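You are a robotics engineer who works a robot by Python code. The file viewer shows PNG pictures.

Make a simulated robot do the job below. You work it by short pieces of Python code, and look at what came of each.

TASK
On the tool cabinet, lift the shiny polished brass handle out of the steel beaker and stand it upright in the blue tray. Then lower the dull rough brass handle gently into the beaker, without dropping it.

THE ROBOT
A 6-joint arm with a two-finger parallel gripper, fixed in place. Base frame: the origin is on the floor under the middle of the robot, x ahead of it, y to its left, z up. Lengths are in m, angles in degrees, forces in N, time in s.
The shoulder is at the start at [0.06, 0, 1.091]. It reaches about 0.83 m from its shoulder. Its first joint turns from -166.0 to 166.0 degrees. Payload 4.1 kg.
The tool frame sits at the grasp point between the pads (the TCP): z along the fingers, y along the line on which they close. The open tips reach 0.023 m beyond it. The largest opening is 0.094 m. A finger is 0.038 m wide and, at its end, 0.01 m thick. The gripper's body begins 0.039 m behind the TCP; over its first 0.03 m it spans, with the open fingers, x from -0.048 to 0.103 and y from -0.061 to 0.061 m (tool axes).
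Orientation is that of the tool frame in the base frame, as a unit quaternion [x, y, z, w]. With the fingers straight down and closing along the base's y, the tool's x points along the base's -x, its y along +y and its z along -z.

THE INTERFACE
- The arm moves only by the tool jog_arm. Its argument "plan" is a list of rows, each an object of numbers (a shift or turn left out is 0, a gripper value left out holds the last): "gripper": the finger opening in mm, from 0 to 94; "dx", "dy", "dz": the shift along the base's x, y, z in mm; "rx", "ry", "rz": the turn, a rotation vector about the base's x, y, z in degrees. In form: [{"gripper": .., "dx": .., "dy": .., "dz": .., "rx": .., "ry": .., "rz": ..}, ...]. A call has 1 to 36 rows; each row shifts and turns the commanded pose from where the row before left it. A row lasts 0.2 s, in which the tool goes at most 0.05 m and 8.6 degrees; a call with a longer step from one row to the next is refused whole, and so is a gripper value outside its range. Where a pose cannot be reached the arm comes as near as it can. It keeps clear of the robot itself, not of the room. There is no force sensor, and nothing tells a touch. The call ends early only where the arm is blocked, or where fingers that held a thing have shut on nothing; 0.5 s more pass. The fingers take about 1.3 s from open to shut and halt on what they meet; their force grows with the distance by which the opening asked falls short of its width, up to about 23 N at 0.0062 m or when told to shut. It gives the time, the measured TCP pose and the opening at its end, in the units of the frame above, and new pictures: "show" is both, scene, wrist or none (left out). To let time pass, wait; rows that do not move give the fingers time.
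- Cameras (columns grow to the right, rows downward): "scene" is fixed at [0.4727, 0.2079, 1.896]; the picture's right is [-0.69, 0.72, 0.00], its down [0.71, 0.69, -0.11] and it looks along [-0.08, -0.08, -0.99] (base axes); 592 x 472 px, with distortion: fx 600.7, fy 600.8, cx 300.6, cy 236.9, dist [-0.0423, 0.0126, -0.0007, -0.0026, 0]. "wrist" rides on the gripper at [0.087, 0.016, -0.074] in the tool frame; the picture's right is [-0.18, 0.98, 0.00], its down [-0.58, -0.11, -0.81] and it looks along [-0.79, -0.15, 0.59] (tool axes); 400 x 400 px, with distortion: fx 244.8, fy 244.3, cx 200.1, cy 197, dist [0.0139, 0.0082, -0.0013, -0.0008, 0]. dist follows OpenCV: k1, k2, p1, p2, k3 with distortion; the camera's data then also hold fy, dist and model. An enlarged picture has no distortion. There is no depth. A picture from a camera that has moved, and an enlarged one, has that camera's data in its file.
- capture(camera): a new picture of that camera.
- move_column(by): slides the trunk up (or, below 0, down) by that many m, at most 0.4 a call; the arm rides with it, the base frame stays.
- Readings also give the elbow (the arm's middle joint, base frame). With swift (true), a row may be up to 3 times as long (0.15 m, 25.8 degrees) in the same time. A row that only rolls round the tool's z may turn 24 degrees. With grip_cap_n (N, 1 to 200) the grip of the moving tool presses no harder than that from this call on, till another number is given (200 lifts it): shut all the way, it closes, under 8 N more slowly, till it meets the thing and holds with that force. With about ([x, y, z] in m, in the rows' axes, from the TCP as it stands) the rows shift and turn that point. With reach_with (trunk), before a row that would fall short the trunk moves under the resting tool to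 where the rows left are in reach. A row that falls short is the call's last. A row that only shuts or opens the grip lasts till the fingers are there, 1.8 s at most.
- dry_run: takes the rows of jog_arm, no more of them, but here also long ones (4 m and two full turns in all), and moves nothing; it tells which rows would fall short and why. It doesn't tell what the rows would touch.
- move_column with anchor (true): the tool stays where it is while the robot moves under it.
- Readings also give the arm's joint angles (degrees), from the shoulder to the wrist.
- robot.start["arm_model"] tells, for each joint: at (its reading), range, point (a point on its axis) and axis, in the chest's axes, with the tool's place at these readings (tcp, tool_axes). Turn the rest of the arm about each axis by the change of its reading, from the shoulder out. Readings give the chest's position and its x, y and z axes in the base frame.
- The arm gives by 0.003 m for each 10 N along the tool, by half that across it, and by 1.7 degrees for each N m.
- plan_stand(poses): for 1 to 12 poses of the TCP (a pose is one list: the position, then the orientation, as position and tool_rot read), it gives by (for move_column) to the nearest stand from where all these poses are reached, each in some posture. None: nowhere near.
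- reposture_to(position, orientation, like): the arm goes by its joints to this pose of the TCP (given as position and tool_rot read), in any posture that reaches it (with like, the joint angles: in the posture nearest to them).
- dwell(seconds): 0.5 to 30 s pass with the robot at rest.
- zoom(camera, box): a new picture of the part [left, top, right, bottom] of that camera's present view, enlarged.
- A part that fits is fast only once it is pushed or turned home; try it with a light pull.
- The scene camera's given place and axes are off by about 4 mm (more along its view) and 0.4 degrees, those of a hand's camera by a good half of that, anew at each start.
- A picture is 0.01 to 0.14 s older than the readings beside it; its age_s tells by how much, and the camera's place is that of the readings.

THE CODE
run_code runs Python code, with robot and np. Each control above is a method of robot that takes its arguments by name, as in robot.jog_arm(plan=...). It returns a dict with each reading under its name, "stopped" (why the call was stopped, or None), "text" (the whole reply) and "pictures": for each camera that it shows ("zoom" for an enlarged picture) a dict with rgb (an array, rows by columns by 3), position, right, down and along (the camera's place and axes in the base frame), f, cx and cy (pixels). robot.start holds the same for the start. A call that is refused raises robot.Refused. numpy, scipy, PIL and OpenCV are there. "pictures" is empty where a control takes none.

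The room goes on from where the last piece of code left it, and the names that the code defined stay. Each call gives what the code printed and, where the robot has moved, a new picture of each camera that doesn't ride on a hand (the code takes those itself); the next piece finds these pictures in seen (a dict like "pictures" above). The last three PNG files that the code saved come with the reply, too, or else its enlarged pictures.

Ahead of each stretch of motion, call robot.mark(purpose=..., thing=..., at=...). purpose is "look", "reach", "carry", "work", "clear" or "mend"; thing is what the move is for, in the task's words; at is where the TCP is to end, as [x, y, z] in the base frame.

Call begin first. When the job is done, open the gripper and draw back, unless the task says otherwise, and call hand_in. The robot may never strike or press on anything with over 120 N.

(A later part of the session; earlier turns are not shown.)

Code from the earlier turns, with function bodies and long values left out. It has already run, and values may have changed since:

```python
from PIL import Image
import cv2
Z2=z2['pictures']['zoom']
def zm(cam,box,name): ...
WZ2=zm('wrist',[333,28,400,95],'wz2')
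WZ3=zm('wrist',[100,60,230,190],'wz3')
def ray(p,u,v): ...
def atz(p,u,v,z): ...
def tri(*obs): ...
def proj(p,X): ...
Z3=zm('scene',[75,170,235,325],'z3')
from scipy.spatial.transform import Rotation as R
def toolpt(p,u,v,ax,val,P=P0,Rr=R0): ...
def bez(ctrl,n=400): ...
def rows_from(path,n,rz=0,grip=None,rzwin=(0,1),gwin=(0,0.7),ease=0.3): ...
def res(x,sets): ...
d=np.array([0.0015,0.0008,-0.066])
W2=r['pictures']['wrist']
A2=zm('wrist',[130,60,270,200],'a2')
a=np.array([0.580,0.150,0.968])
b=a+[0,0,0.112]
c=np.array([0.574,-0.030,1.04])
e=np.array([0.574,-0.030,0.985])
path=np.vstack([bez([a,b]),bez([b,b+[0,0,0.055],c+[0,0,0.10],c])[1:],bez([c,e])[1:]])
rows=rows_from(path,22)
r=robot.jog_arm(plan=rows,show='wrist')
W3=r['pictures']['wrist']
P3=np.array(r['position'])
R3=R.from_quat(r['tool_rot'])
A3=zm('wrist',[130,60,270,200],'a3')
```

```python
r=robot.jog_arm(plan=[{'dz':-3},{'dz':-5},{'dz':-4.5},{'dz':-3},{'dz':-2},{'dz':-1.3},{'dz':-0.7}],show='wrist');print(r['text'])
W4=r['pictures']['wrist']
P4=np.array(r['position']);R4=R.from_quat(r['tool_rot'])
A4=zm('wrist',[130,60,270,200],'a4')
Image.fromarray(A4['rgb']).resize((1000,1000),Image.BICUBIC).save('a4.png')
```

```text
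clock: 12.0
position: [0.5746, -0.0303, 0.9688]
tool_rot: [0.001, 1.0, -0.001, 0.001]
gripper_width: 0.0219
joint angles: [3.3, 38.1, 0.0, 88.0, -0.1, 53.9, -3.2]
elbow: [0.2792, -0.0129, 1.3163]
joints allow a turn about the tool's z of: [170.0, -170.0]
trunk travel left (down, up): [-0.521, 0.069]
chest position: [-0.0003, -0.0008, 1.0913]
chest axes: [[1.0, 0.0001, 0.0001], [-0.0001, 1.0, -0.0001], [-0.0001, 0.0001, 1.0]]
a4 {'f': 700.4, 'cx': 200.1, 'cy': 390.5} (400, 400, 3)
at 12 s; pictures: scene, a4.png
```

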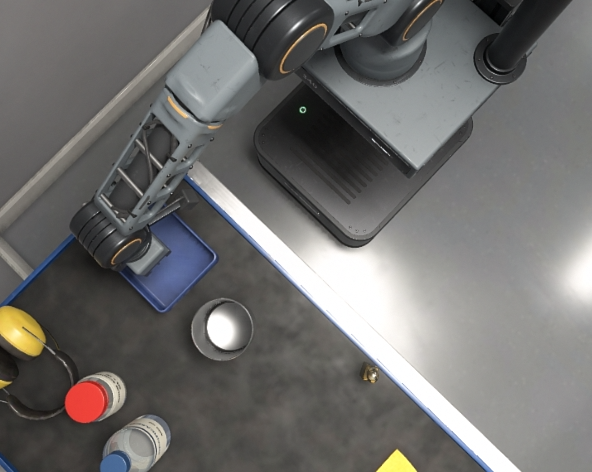

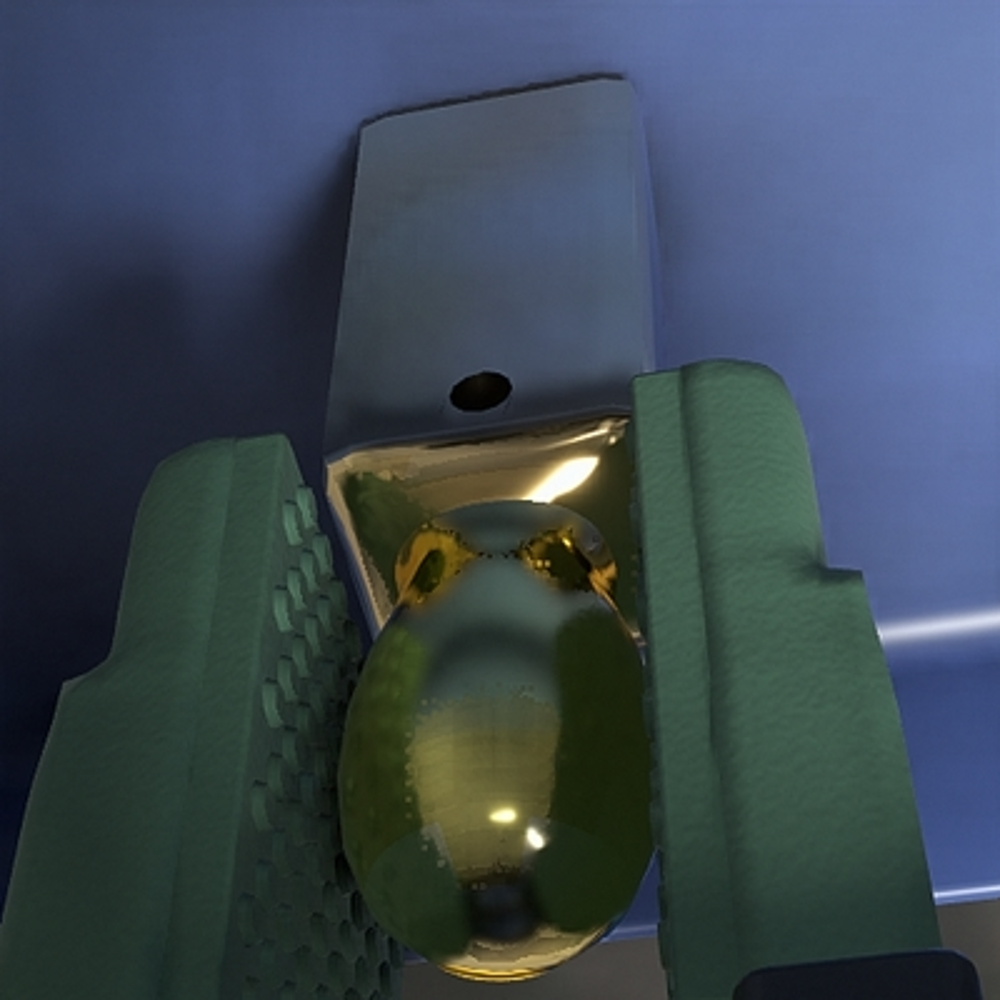

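```python
am=robot.start['arm_model']
def fk(q):
    p=np.array(am['tcp'],float)
    for i in reversed(range(7)):
        ax=np.array(am['axis'][i]);
        if np.linalg.norm(ax)<.5: continue
        pt=np.array(am['point'][i]);p=R.from_rotvec(ax/np.linalg.norm(ax)*np.radians(q[i]-am['at'][i])).apply(p-pt)+pt
    return (p+[0,-0.0008,1.0913]).round(4)
for q in ([-16.1, 37.4, 0.0, 77.1, -0.1, 65.7, 16.2],[-16.1, 42.5, 0.0, 80.1, -0.1, 57.4, 16.2],[3.3, 36.7, 0.0, 87.1, -0.1, 56.3, -3.2],[3.3, 38.1, 0.0, 88.0, -0.1, 53.9, -3.2]): print(fk(q))
cc=robot.capture(camera='wrist');print(cc['text'],cc['pictures']['wrist']['position'],W4['position'],W3['position'])
def shift(a,b,box):
    x0,y0,x1,y1=box
    ga=cv2.cvtColor(a['rgb'],cv2.COLOR_RGB2GRAY).astype(np.float32)[y0:y1,x0:x1];gb=cv2.cvtColor(b['rgb'],cv2.COLOR_RGB2GRAY).astype(np.float32)[y0:y1,x0:x1]
    M=np.eye(2,3,dtype=np.float32);c,M=cv2.findTransformECC(ga,gb,M,cv2.MOTION_TRANSLATION);return round(c,3),M[:,2]
print('hole',shift(A3,A4,(175,143,212,168)),'finger',shift(A3,A4,(250,135,330,200)))
Image.fromarray(np.hstack([W3['rgb'],W4['rgb']])).resize((1600,800),Image.BICUBIC).save('cmp.png')
print(atz(A3,990/2.5,762/2.5,0.925),atz(A4,990/2.5,890/2.5,0.925))
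```

```text
[0.5782 0.1484 1.0336]
[0.5798 0.1489 0.9691]
[ 0.5745 -0.0308  0.9857]
[ 0.5738 -0.0308  0.9684]
taken [ 0.4867 -0.0131  1.0426] [ 0.4867 -0.0131  1.0426] [ 0.488  -0.0146  1.0596]
hole (0.747, array([0.03127782, 0.37825063], dtype=float32)) finger (0.885, array([-0.1635331,  0.5406865], dtype=float32))
[0.63888926 0.01246095 0.925     ] [0.63893064 0.01106341 0.925     ]
at 12 s; pictures: cmp.png
```

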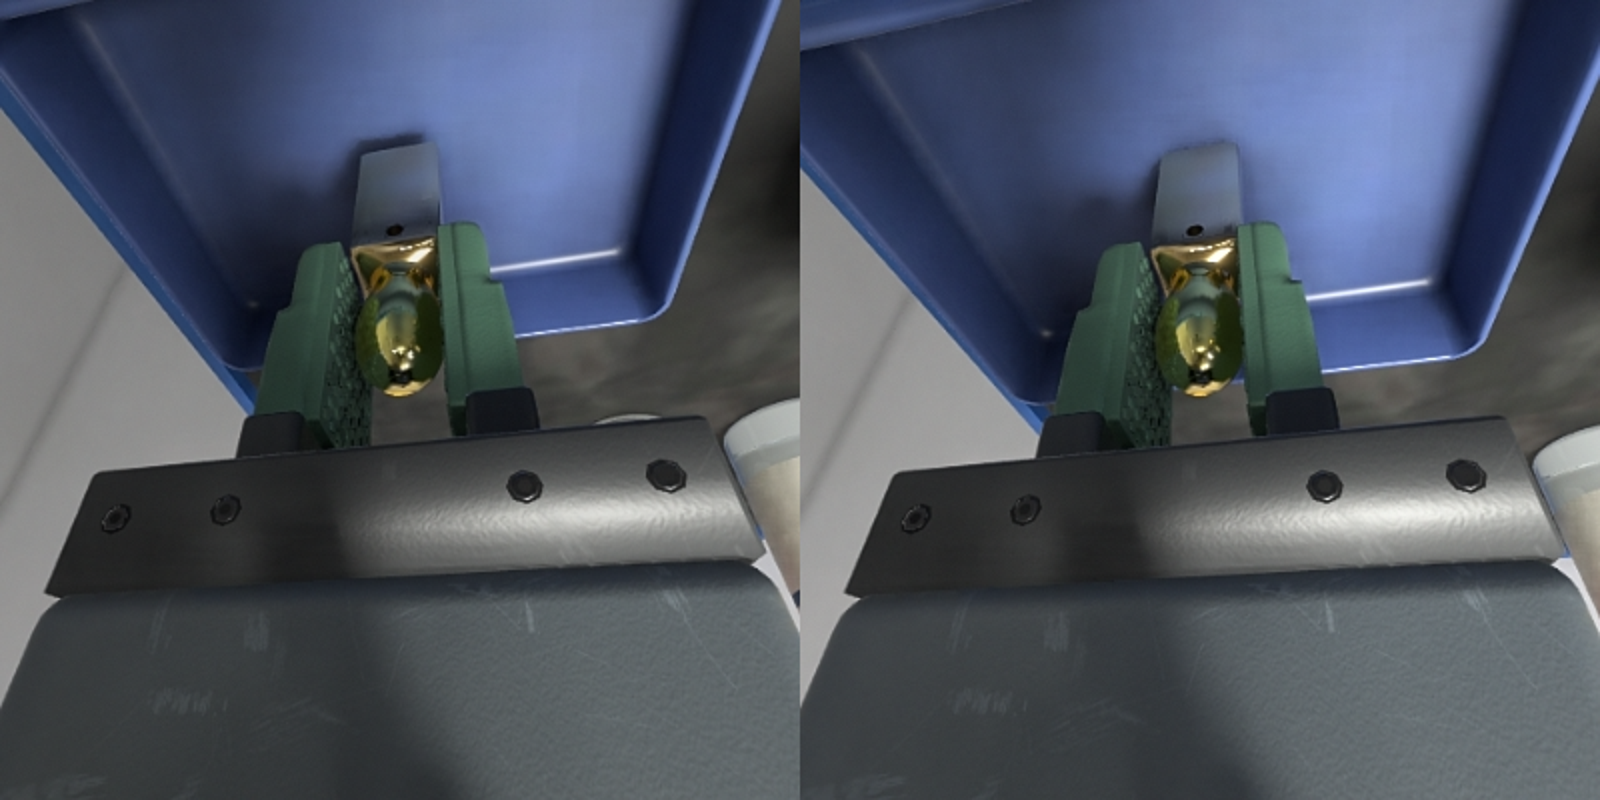

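```python
for A in (A3,A4):
    g=A['rgb'][140:172,172:214,2].astype(float); m=(g<28); ys,xs=np.nonzero(m); print(xs.mean(),ys.mean(),m.sum())
print('pad',shift(A3,A4,(98,200,130,360)),'mount',shift(A3,A4,(285,370,370,399)))
d=np.abs(A3['rgb'].astype(int)-A4['rgb']).sum(2); Image.fromarray(np.clip(d*4,0,255).astype(np.uint8)).resize((1000,1000)).save('d.png')
A5=zm('wrist',[160,55,235,130],'a5');Image.fromarray(A5['rgb']).resize((1000,1000),Image.BICUBIC).save('a5.png')
```

```text
20.61993769470405 17.25545171339564 321
19.821428571428573 16.292857142857144 280
pad (0.995, array([0.00190567, 0.02890255], dtype=float32)) mount (0.993, array([-0.6080856 ,  0.08600938], dtype=float32))
a5 {'f': 1309.2, 'cx': 213.6, 'cy': 756.5} (400, 400, 3)
at 12 s; pictures: d.png, a5.png
```

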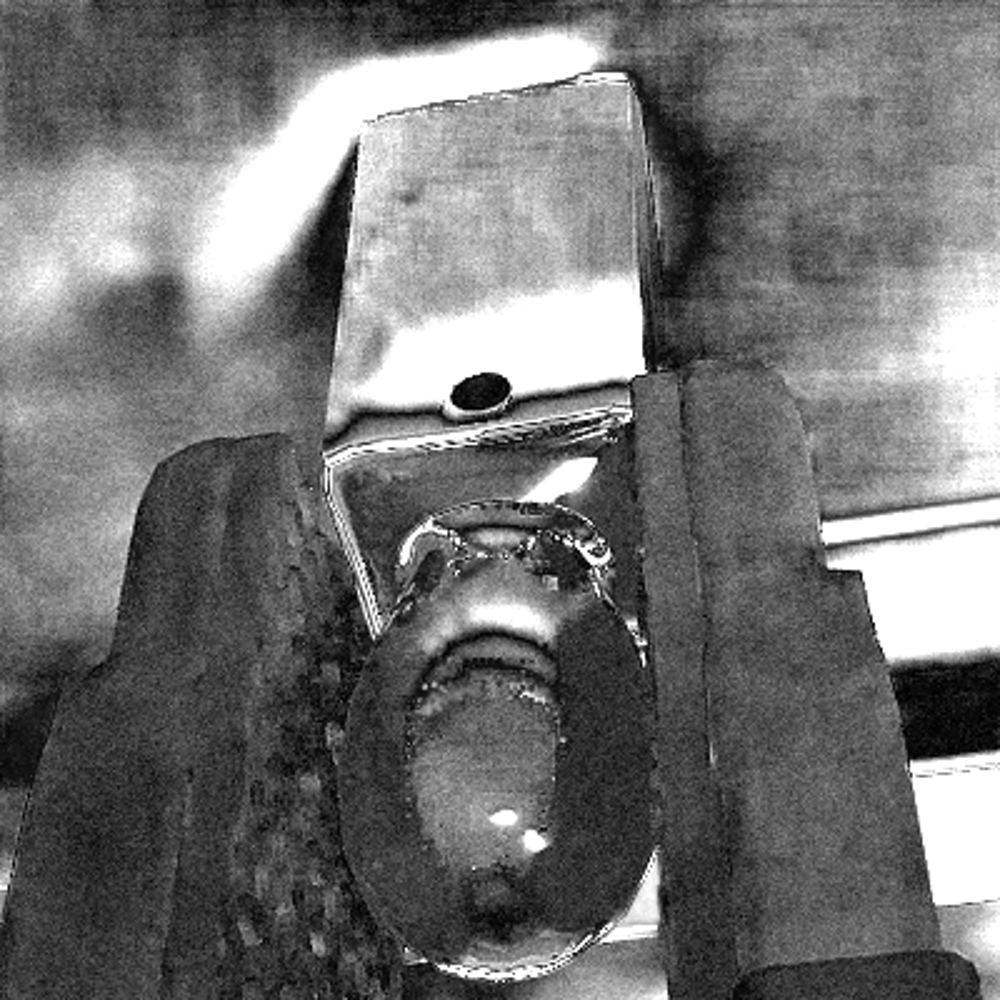

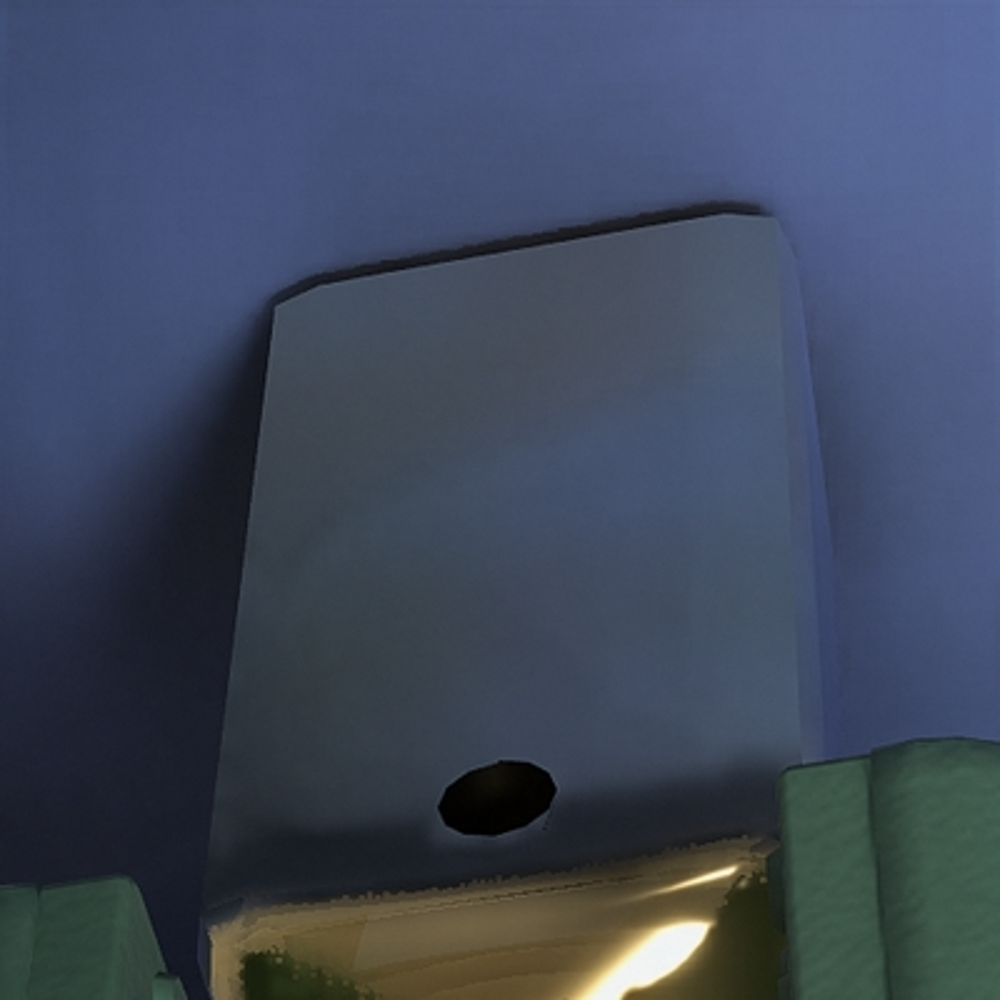

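```python
r=robot.jog_arm(plan=[{'dz':-1.2},{'dz':-1.0}],show='wrist');print(r['text']);print(fk(r['joint angles']))
A6=zm('wrist',[160,55,235,130],'a6');Image.fromarray(A6['rgb']).resize((1000,1000),Image.BICUBIC).save('a6.png')
print('hole',shift(A5,A6,(168,298,230,340)))
print('tray',shift(W4,r['pictures']['wrist'],(270,125,360,190)))
```

```text
clock: 12.7
position: [0.575, -0.0303, 0.9687]
tool_rot: [0.001, 1.0, -0.001, 0.0]
gripper_width: 0.0219
joint angles: [3.3, 38.3, 0.0, 87.7, -0.1, 54.0, -3.2]
elbow: [0.2827, -0.0142, 1.3163]
joints allow a turn about the tool's z of: [170.0, -170.0]
trunk travel left (down, up): [-0.521, 0.069]
chest position: [-0.0014, 0.0004, 1.091]
chest axes: [[1.0, 0.0001, 0.0006], [-0.0001, 1.0, -0.0003], [-0.0006, 0.0003, 1.0]]
[ 0.5749 -0.0308  0.9682]
a6 {'f': 1309.2, 'cx': 213.6, 'cy': 756.5} (400, 400, 3)
hole (0.992, array([-0.3899538 , -0.59556353], dtype=float32))
tray (0.999, array([ 0.11355042, -0.12414375], dtype=float32))
at 13 s; pictures: scene, a6.png
```

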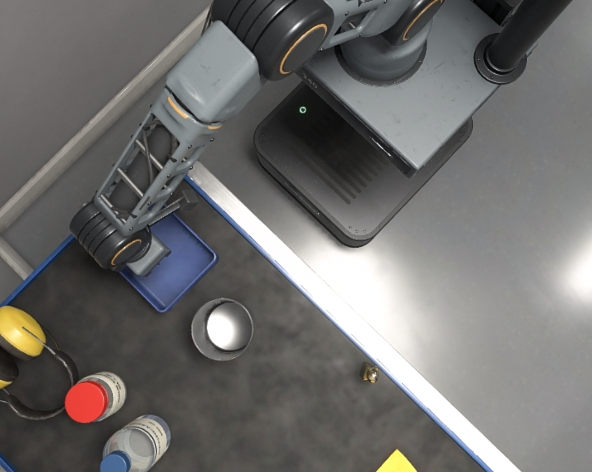

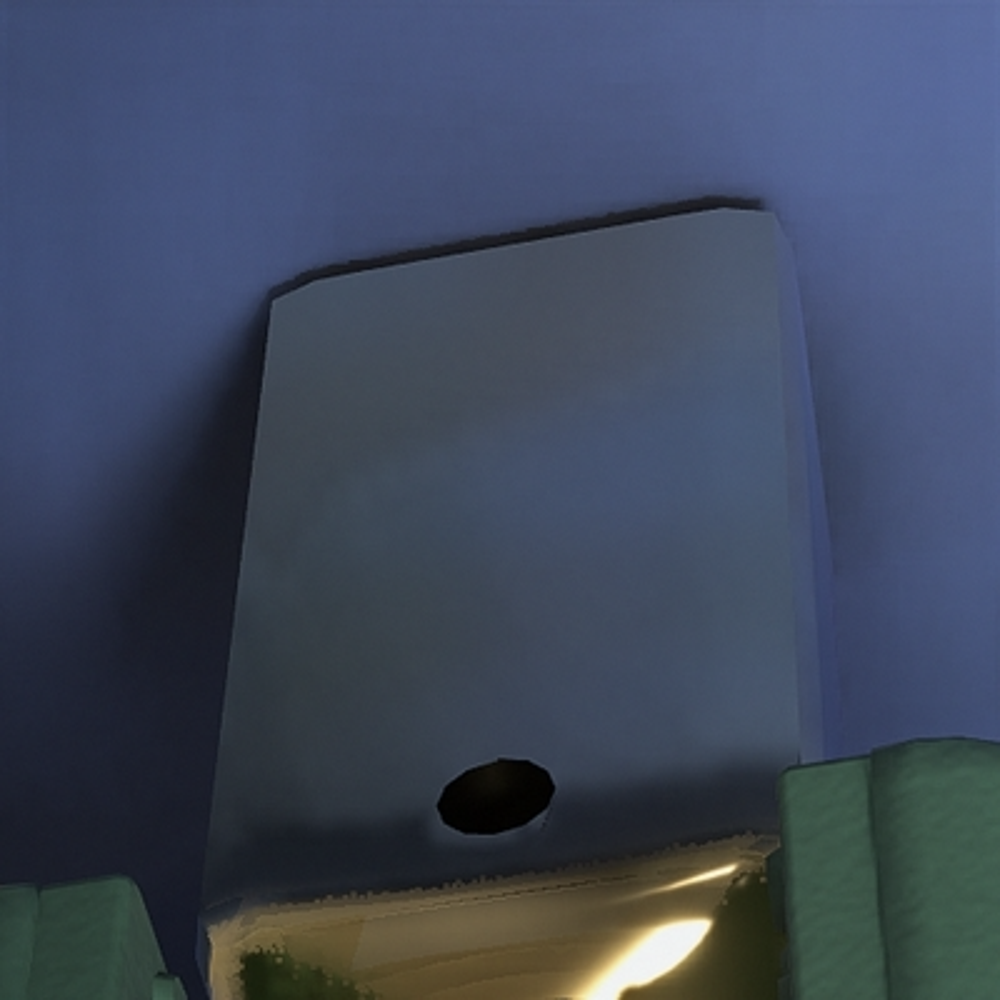

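```python
robot.mark(purpose='clear',thing='shiny polished brass handle',at=[0.575,-0.030,1.015])
r=robot.jog_arm(plan=[{'dz':3},{'gripper':46},{'dz':7},{'dz':17},{'dz':24}]);print(r['text'])
a=np.array([0.5748,-0.0303,1.0153]);e=np.array([0.4733,0.3630,1.018])
rows=rows_from(bez([a,a+[-0.005,0.02,0.075],e+[0.005,-0.02,0.085],e]),14)
print([round(np.linalg.norm([r['dx'],r['dy'],r['dz']])) for r in rows])
print(np.round(a*1000+np.cumsum([[r['dx'],r['dy'],r['dz']] for r in rows],0)))
if r['stopped'] is None and r['gripper_width']>0.04:
    robot.mark(purpose='reach',thing='dull rough brass handle',at=[0.4733,0.363,0.965])
    r=robot.jog_arm(plan=rows,show='wrist');print(r['text']);print(fk(r['joint angles']))
    W7=r['pictures']['wrist'];Image.fromarray(W7['rgb']).resize((800,800),Image.BICUBIC).save('w7.png')
    P7=np.array(r['position']);R7=R.from_quat(r['tool_rot'])
    A7=zm('wrist',[150,30,255,135],'a7');Image.fromarray(A7['rgb']).resize((1000,1000),Image.BICUBIC).save('a7.png')
    T1=zm('scene',[115,210,205,290],'t1')
```

```text
clock: 14.7
position: [0.5738, -0.0305, 1.0138]
tool_rot: [0.001, 1.0, -0.001, 0.0]
gripper_width: 0.0461
joint angles: [3.4, 34.1, 0.0, 86.1, -0.1, 59.8, -3.4]
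elbow: [0.263, -0.0122, 1.332]
joints allow a turn about the tool's z of: [170.0, -170.0]
trunk travel left (down, up): [-0.521, 0.069]
chest position: [-0.0012, 0.0006, 1.0908]
chest axes: [[1.0, 0.0, -0.0002], [0.0, 1.0, 0.0], [0.0002, 0.0, 1.0]]
[7, 21, 32, 39, 40, 40, 40, 40, 40, 40, 39, 32, 21, 7]
[[ 574.  -27. 1022.]
 [ 570.  -13. 1037.]
 [ 563.   15. 1052.]
 [ 554.   51. 1063.]
 [ 544.   89. 1070.]
 [ 534.  128. 1075.]
 [ 524.  167. 1077.]
 [ 514.  206. 1076.]
 [ 504.  245. 1073.]
 [ 494.  283. 1067.]
 [ 484.  319. 1056.]
 [ 477.  347. 1041.]
 [ 474.  361. 1025.]
 [ 473.  363. 1018.]]
clock: 17.9
position: [0.4744, 0.3631, 1.0187]
tool_rot: [0.001, 1.0, -0.001, 0.001]
gripper_width: 0.0461
joint angles: [-41.3, 40.5, 0.0, 74.4, -0.1, 65.0, 41.4]
elbow: [0.2343, 0.1532, 1.3074]
joints allow a turn about the tool's z of: [130.0, -210.0]
trunk travel left (down, up): [-0.521, 0.069]
chest position: [-0.0014, 0.0008, 1.0909]
chest axes: [[1.0, 0.0, 0.0], [0.0, 1.0, -0.0002], [0.0, 0.0002, 1.0]]
[0.4744 0.3628 1.0193]
a7 {'f': 935.0, 'cx': 190.5, 'cy': 634.3} (400, 400, 3)
t1 {'f': 3567.4, 'cx': 1131.9, 'cy': 159.6} (476, 592, 3)
at 18 s; pictures: scene, w7.png, a7.png, t1.png
```

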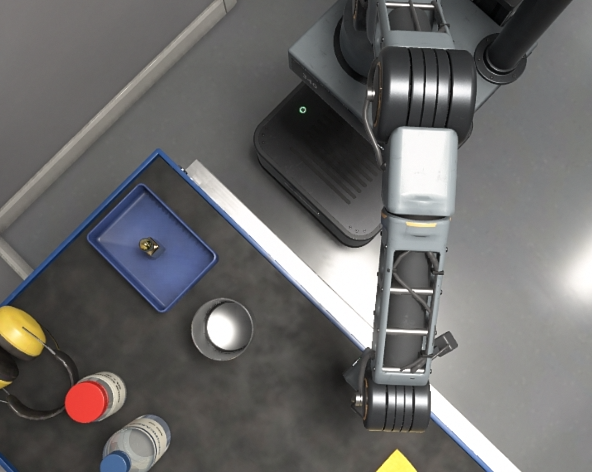

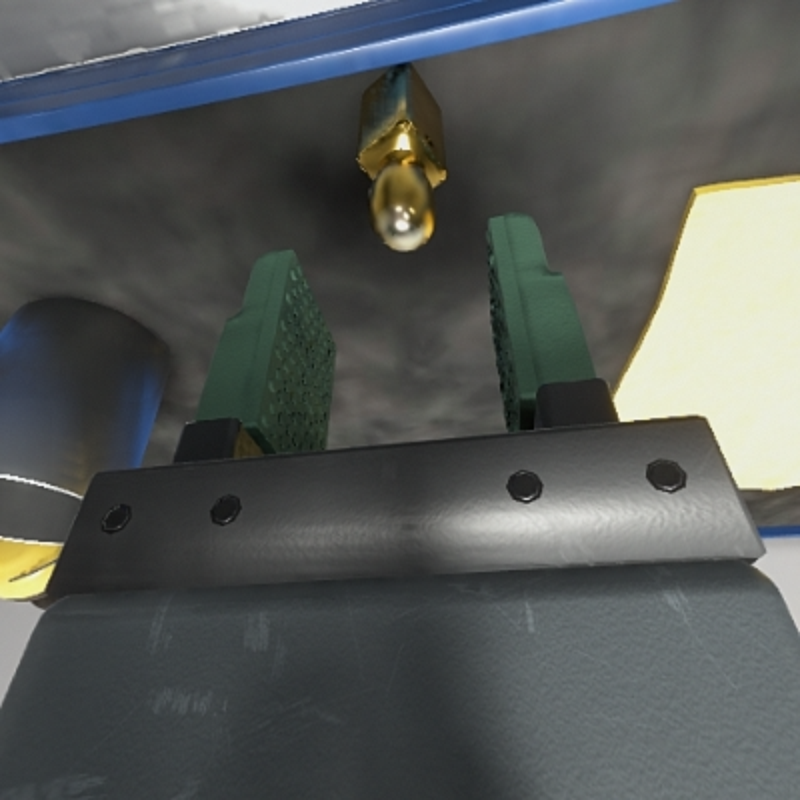

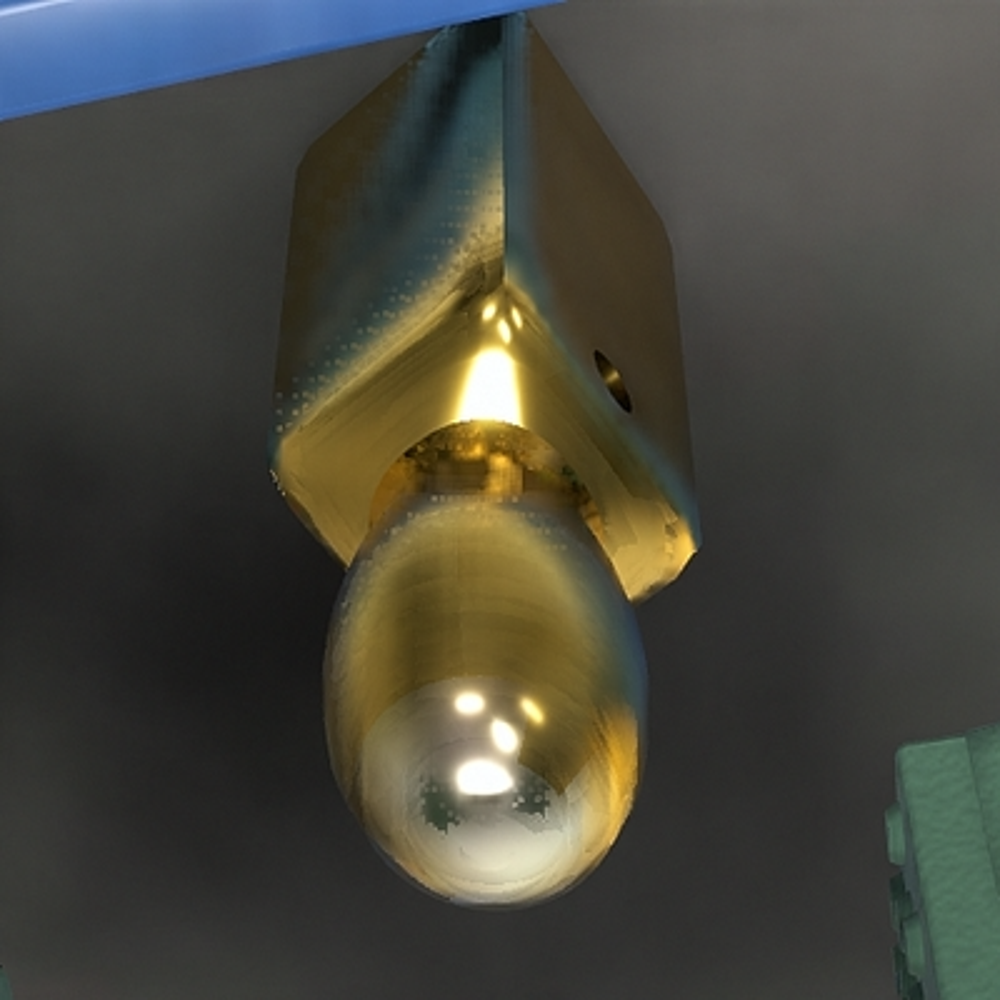

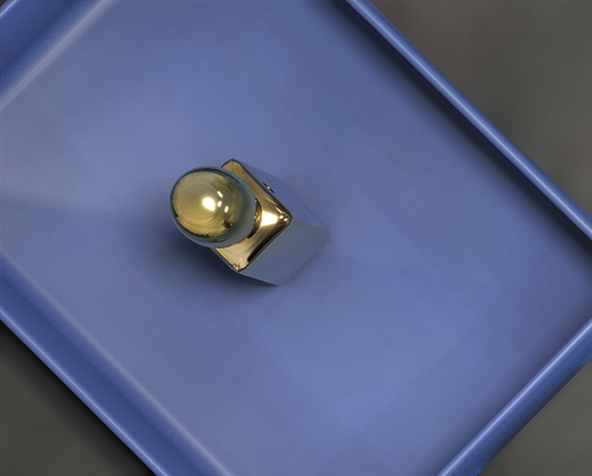

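```python
print('knob',tri((Z2,310,249),(A7,486/2.5,700/2.5)),tri((WZ2,270,249),(A7,486/2.5,700/2.5)))
print('sh',tri((Z2,273,184),(A7,275/2.5,455/2.5)),tri((Z2,349,206),(A7,505/2.5,280/2.5)))
print('foot',tri((Z2,258,168),(A7,298/2.5,165/2.5)),tri((WZ2,136.8,132),(A7,298/2.5,165/2.5)))
print('h1',atz(T1,213,207,0.961),atz(T1,292,219,0.9366),atz(T1,331,234,0.8915))
```

```text
knob (array([0.4734, 0.3631, 0.9578]), [0.001, 0.001]) (array([0.4749, 0.3637, 0.9549]), [0.0008, 0.0008])
sh (array([0.4682, 0.3487, 0.9315]), [0.0013, 0.0013]) (array([0.4582, 0.367 , 0.9345]), [0.0013, 0.0013])
foot (array([0.4675, 0.3487, 0.8875]), [0.0009, 0.0009]) (array([0.4687, 0.3492, 0.8855]), [0.0002, 0.0002])
h1 [ 0.57378018 -0.03097435  0.961     ] [ 0.56386526 -0.01953075  0.9366    ] [ 0.56347391 -0.01925267  0.8915    ]
at 18 s; pictures: none, as the robot has not moved
```

```python
rows=rows_from(bez([[0,0,0],[-0.0003,0,-0.0535]]),6)
r=robot.jog_arm(plan=rows+[{'gripper':0}],show='wrist');print(r['text']);print(fk(r['joint angles']))
W8=r['pictures']['wrist']
P8=np.array(r['position']);R8=R.from_quat(r['tool_rot'])
A8=zm('wrist',[130,60,270,200],'a8');Image.fromarray(np.hstack([A8['rgb'],A4['rgb']])).resize((1600,800),Image.BICUBIC).save('a8.png')
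```

```text
clock: 20.3
position: [0.4731, 0.3625, 0.9642]
tool_rot: [0.001, 1.0, -0.001, 0.0]
gripper_width: 0.0191
joint angles: [-41.3, 44.6, 0.0, 77.1, -0.1, 58.4, 41.4]
elbow: [0.2465, 0.1618, 1.2885]
joints allow a turn about the tool's z of: [130.0, -210.0]
trunk travel left (down, up): [-0.521, 0.069]
chest position: [-0.0014, 0.0008, 1.0909]
chest axes: [[1.0, 0.0, 0.0], [0.0, 1.0, -0.0001], [0.0, 0.0001, 1.0]]
[0.4736 0.3621 0.965 ]
a8 {'f': 700.4, 'cx': 200.1, 'cy': 390.5} (400, 400, 3)
at 20 s; pictures: scene, a8.png
```

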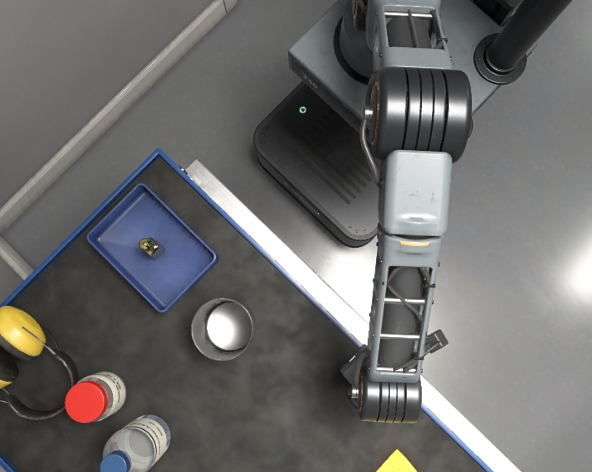

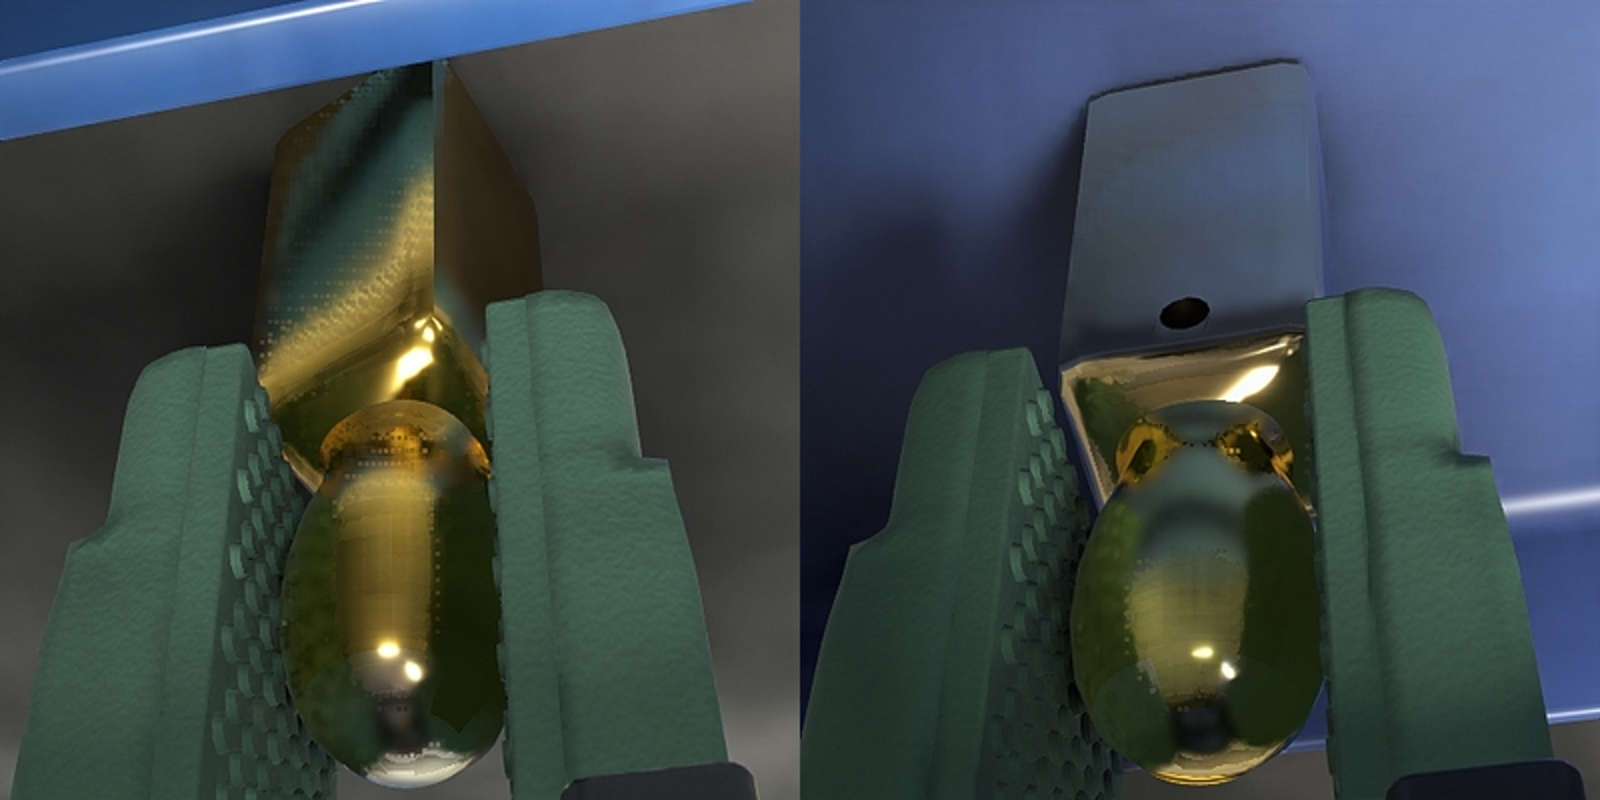

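```python
a=np.array([0.4734,0.3625,0.9648]);e=np.array([0.5798,0.1500,1.088])
rows=rows_from(bez([a,a+[0,0,0.15],e+[-0.01,0.02,0.065],e]),18)
print([round(np.linalg.norm([r['dx'],r['dy'],r['dz']])) for r in rows])
pp=a*1000+np.cumsum([[r['dx'],r['dy'],r['dz']] for r in rows],0)
print(np.round(np.c_[pp,np.linalg.norm(pp[:,:2]-e[:2]*1000,axis=1)]))
assert all(p[2]>1085 for p in pp if np.linalg.norm(p[:2]-e[:2]*1000)<100)
robot.mark(purpose='carry',thing='dull rough brass handle',at=[0.5798,0.150,0.968])
r=robot.jog_arm(plan=rows,show='wrist');print(r['text']);print(fk(r['joint angles']))
W9=r['pictures']['wrist'];Image.fromarray(W9['rgb']).resize((800,800),Image.BICUBIC).save('w9.png')
P9=np.array(r['position']);R9=R.from_quat(r['tool_rot'])
A9=zm('wrist',[130,60,270,200],'a9');Image.fromarray(np.hstack([A8['rgb'],A9['rgb']])).resize((1600,800),Image.BICUBIC).save('a9.png')
```

```text
[3, 10, 16, 20, 23, 24, 24, 24, 24, 24, 24, 24, 24, 23, 20, 16, 10, 3]
[[4.730e+02 3.620e+02 9.680e+02 2.380e+02]
 [4.740e+02 3.620e+02 9.780e+02 2.370e+02]
 [4.750e+02 3.600e+02 9.940e+02 2.350e+02]
 [4.770e+02 3.550e+02 1.013e+03 2.290e+02]
 [4.810e+02 3.470e+02 1.034e+03 2.200e+02]
 [4.870e+02 3.350e+02 1.053e+03 2.070e+02]
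 [4.950e+02 3.200e+02 1.070e+03 1.900e+02]
 [5.030e+02 3.040e+02 1.085e+03 1.720e+02]
 [5.120e+02 2.850e+02 1.097e+03 1.510e+02]
 [5.220e+02 2.660e+02 1.106e+03 1.300e+02]
 [5.320e+02 2.460e+02 1.113e+03 1.070e+02]
 [5.420e+02 2.250e+02 1.117e+03 8.400e+01]
 [5.530e+02 2.040e+02 1.118e+03 6.100e+01]
 [5.630e+02 1.840e+02 1.116e+03 3.800e+01]
 [5.710e+02 1.670e+02 1.109e+03 1.900e+01]
 [5.770e+02 1.560e+02 1.099e+03 7.000e+00]
 [5.790e+02 1.510e+02 1.091e+03 1.000e+00]
 [5.800e+02 1.500e+02 1.088e+03 0.000e+00]]
clock: 24.4
position: [0.5798, 0.1509, 1.0873]
tool_rot: [0.001, 1.0, -0.001, 0.0]
gripper_width: 0.0191
joint angles: [-16.1, 34.7, 0.0, 72.0, -0.1, 73.2, 16.2]
elbow: [0.2596, 0.0579, 1.3283]
joints allow a turn about the tool's z of: [150.0, -180.0]
trunk travel left (down, up): [-0.521, 0.069]
chest position: [-0.0012, 0.0008, 1.0909]
chest axes: [[1.0, 0.0, -0.0002], [0.0, 1.0, -0.0002], [0.0002, 0.0002, 1.0]]
[0.5797 0.1488 1.0883]
a9 {'f': 700.4, 'cx': 200.1, 'cy': 390.5} (400, 400, 3)
at 24 s; pictures: scene, w9.png, a9.png
```

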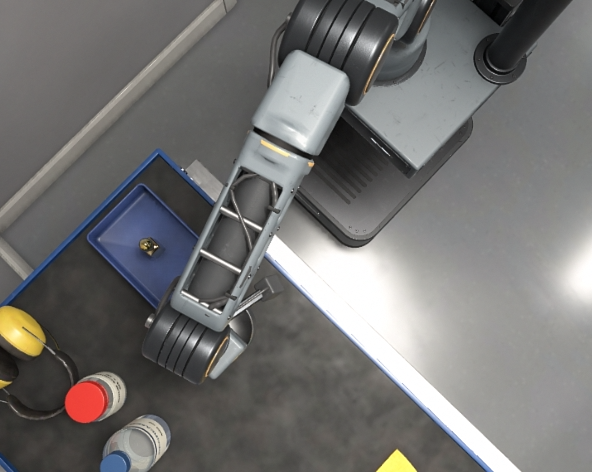

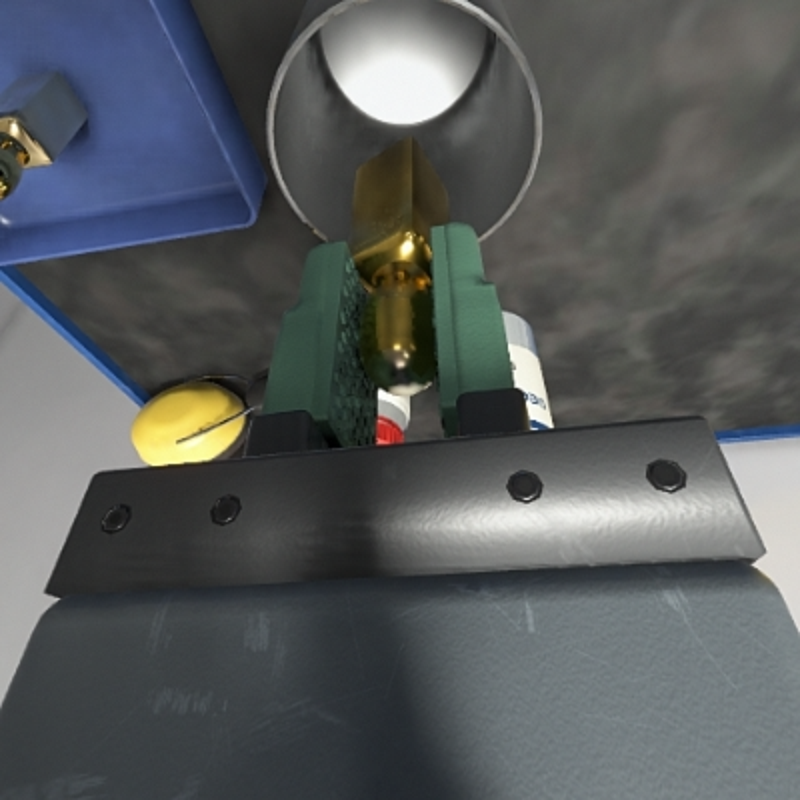

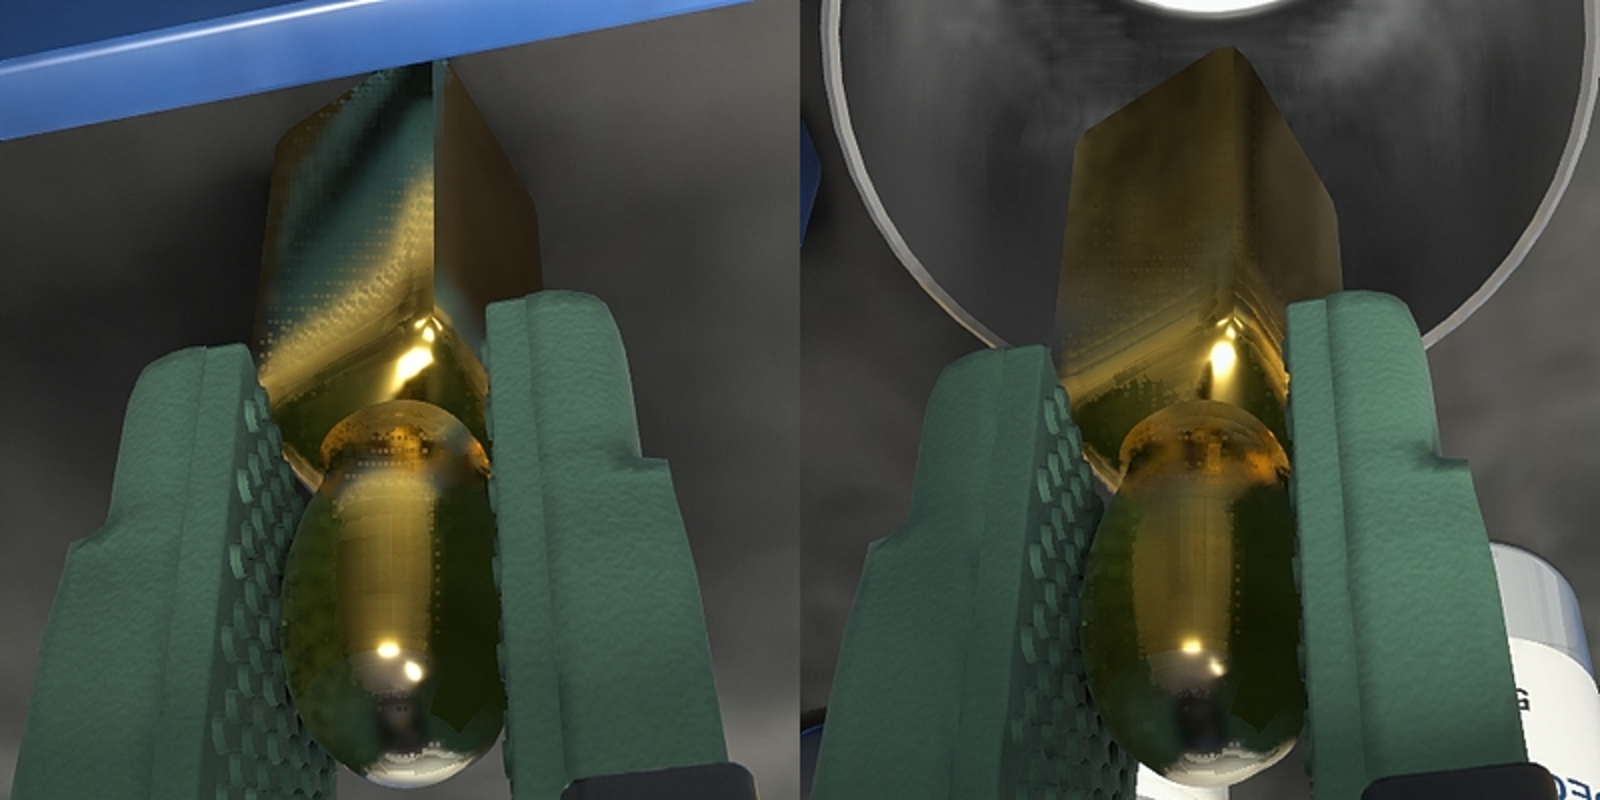

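```python
print([np.linalg.norm(atz(W9,u/2-.25,v/2-.25,0.9945)[:2]-[0.5798,0.1515]).round(4) for u,v in((271,125),(538,115),(315,230),(490,233),(345,3),(470,3))])
dz=[4,10,15,17,17,16,13,9,6,4,3,2.2,2,1.8,1.7];print(sum(dz))
r=robot.jog_arm(plan=[{'dz':-v} for v in dz],show='wrist');print(r['text']);print(fk(r['joint angles']))
W10=r['pictures']['wrist'];Image.fromarray(np.hstack([W10['rgb'],W2['rgb']])).resize((1600,800),Image.BICUBIC).save('w10.png')
A10=zm('wrist',[130,60,270,200],'a10');Image.fromarray(np.hstack([A10['rgb'],A2['rgb']])).resize((1600,800),Image.BICUBIC).save('a10.png')
```

```text
[np.float64(0.0463), np.float64(0.0438), np.float64(0.0476), np.float64(0.0457), np.float64(0.0453), np.float64(0.0448)]
121.7
clock: 27.6
position: [0.5792, 0.1509, 0.9685]
tool_rot: [0.0, 1.0, -0.002, 0.0]
gripper_width: 0.0191
joint angles: [-16.2, 42.7, 0.0, 79.9, -0.2, 57.5, 16.3]
elbow: [0.2908, 0.0651, 1.296]
joints allow a turn about the tool's z of: [150.0, -180.0]
trunk travel left (down, up): [-0.521, 0.069]
chest position: [-0.0016, 0.0007, 1.091]
chest axes: [[1.0, 0.0, 0.0002], [0.0, 1.0, -0.0001], [-0.0002, 0.0001, 1.0]]
[0.58   0.1496 0.9682]
a10 {'f': 700.4, 'cx': 200.1, 'cy': 390.5} (400, 400, 3)
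at 28 s; pictures: scene, w10.png, a10.png
```

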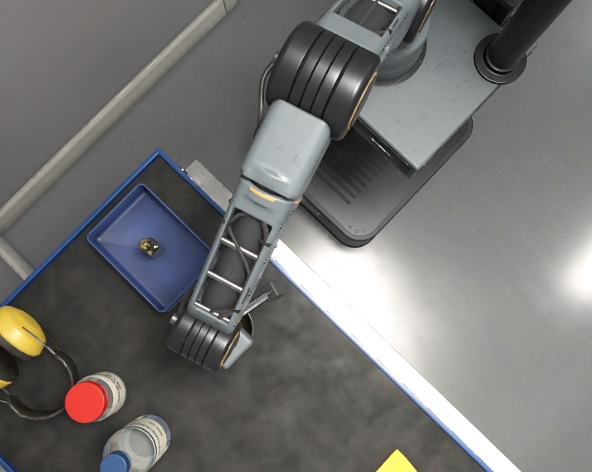

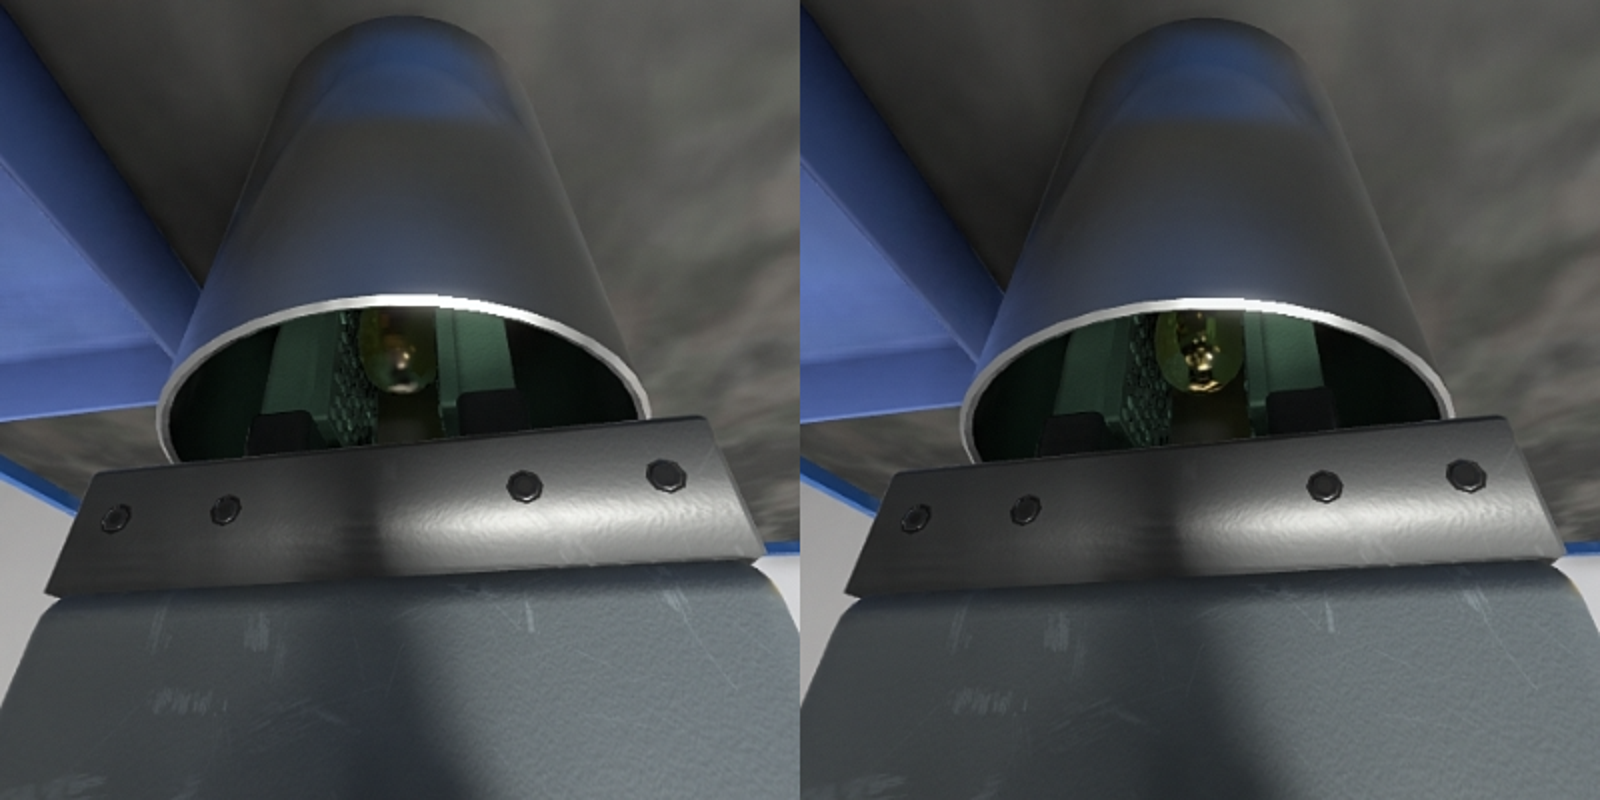

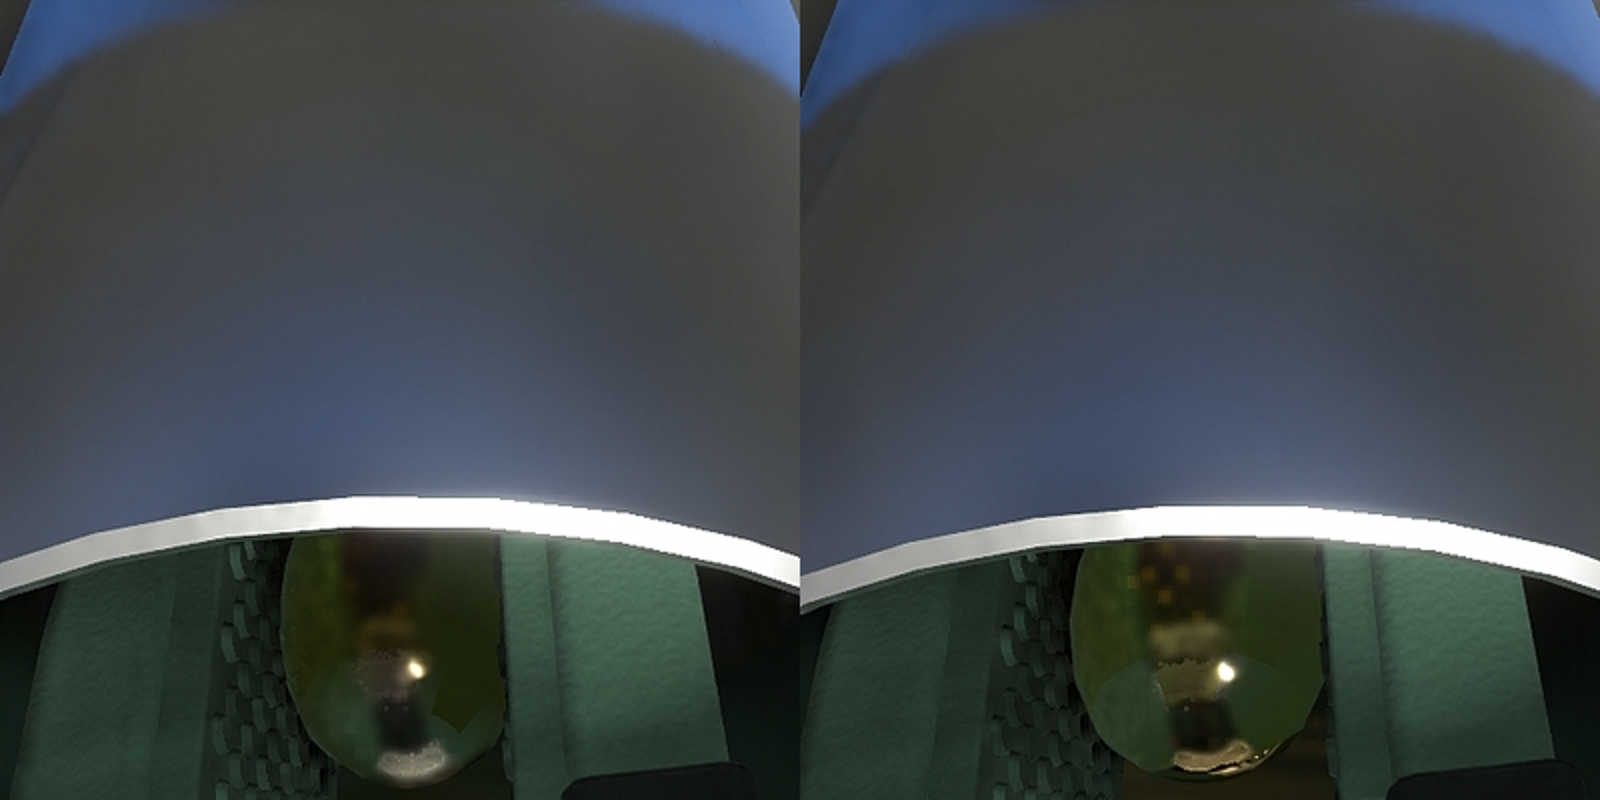

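```python
a=np.array([0.5798,0.150,0.9678]);b=a+[0,0,0.07];e=np.array([0.42,0.11,1.19])
rows=rows_from(np.vstack([bez([a,b]),bez([b,b+[0,0,0.10],e])[1:]]),13,ease=0.4)
print(np.round(a*1000+np.cumsum([[r['dx'],r['dy'],r['dz']] for r in rows],0)))
z=a[2]*1000
for q in rows:
    if z>1075: q['gripper']=94
    z+=q['dz']
robot.mark(purpose='clear',thing='dull rough brass handle',at=list(map(float,e)))
r=robot.jog_arm(plan=[{'dz':1},{'gripper':35}]+rows,show='wrist');print(r['text'])
W11=r['pictures']['wrist'];Image.fromarray(W11['rgb']).resize((800,800),Image.BICUBIC).save('w11.png')
E1=zm('scene',[175,280,275,380],'e1');E2=zm('scene',[75,170,235,325],'e2')
```

```text
[[ 580.  150.  973.]
 [ 580.  150.  988.]
 [ 580.  150. 1011.]
 [ 580.  150. 1040.]
 [ 575.  149. 1072.]
 [ 560.  145. 1102.]
 [ 539.  140. 1127.]
 [ 513.  133. 1147.]
 [ 485.  126. 1164.]
 [ 459.  120. 1176.]
 [ 438.  115. 1184.]
 [ 425.  111. 1188.]
 [ 420.  110. 1190.]]
clock: 31.4
position: [0.4185, 0.1108, 1.1895]
tool_rot: [0.0, 1.0, 0.001, 0.002]
gripper_width: 0.0939
joint angles: [-17.2, 0.3, 0.0, 102.1, 0.0, 77.4, 17.2]
elbow: [0.0958, 0.0114, 1.403]
joints allow a turn about the tool's z of: [150.0, -190.0]
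trunk travel left (down, up): [-0.521, 0.069]
chest position: [-0.0014, 0.0007, 1.0909]
chest axes: [[1.0, 0.0, 0.0], [0.0, 1.0, -0.0001], [0.0, 0.0001, 1.0]]
e1 {'f': 2845.7, 'cx': 654.5, 'cy': -204.2} (476, 592, 3)
e2 {'f': 1837.9, 'cx': 742.6, 'cy': 205.1} (476, 592, 3)
at 31 s; pictures: scene, w11.png, e1.png, e2.png
```

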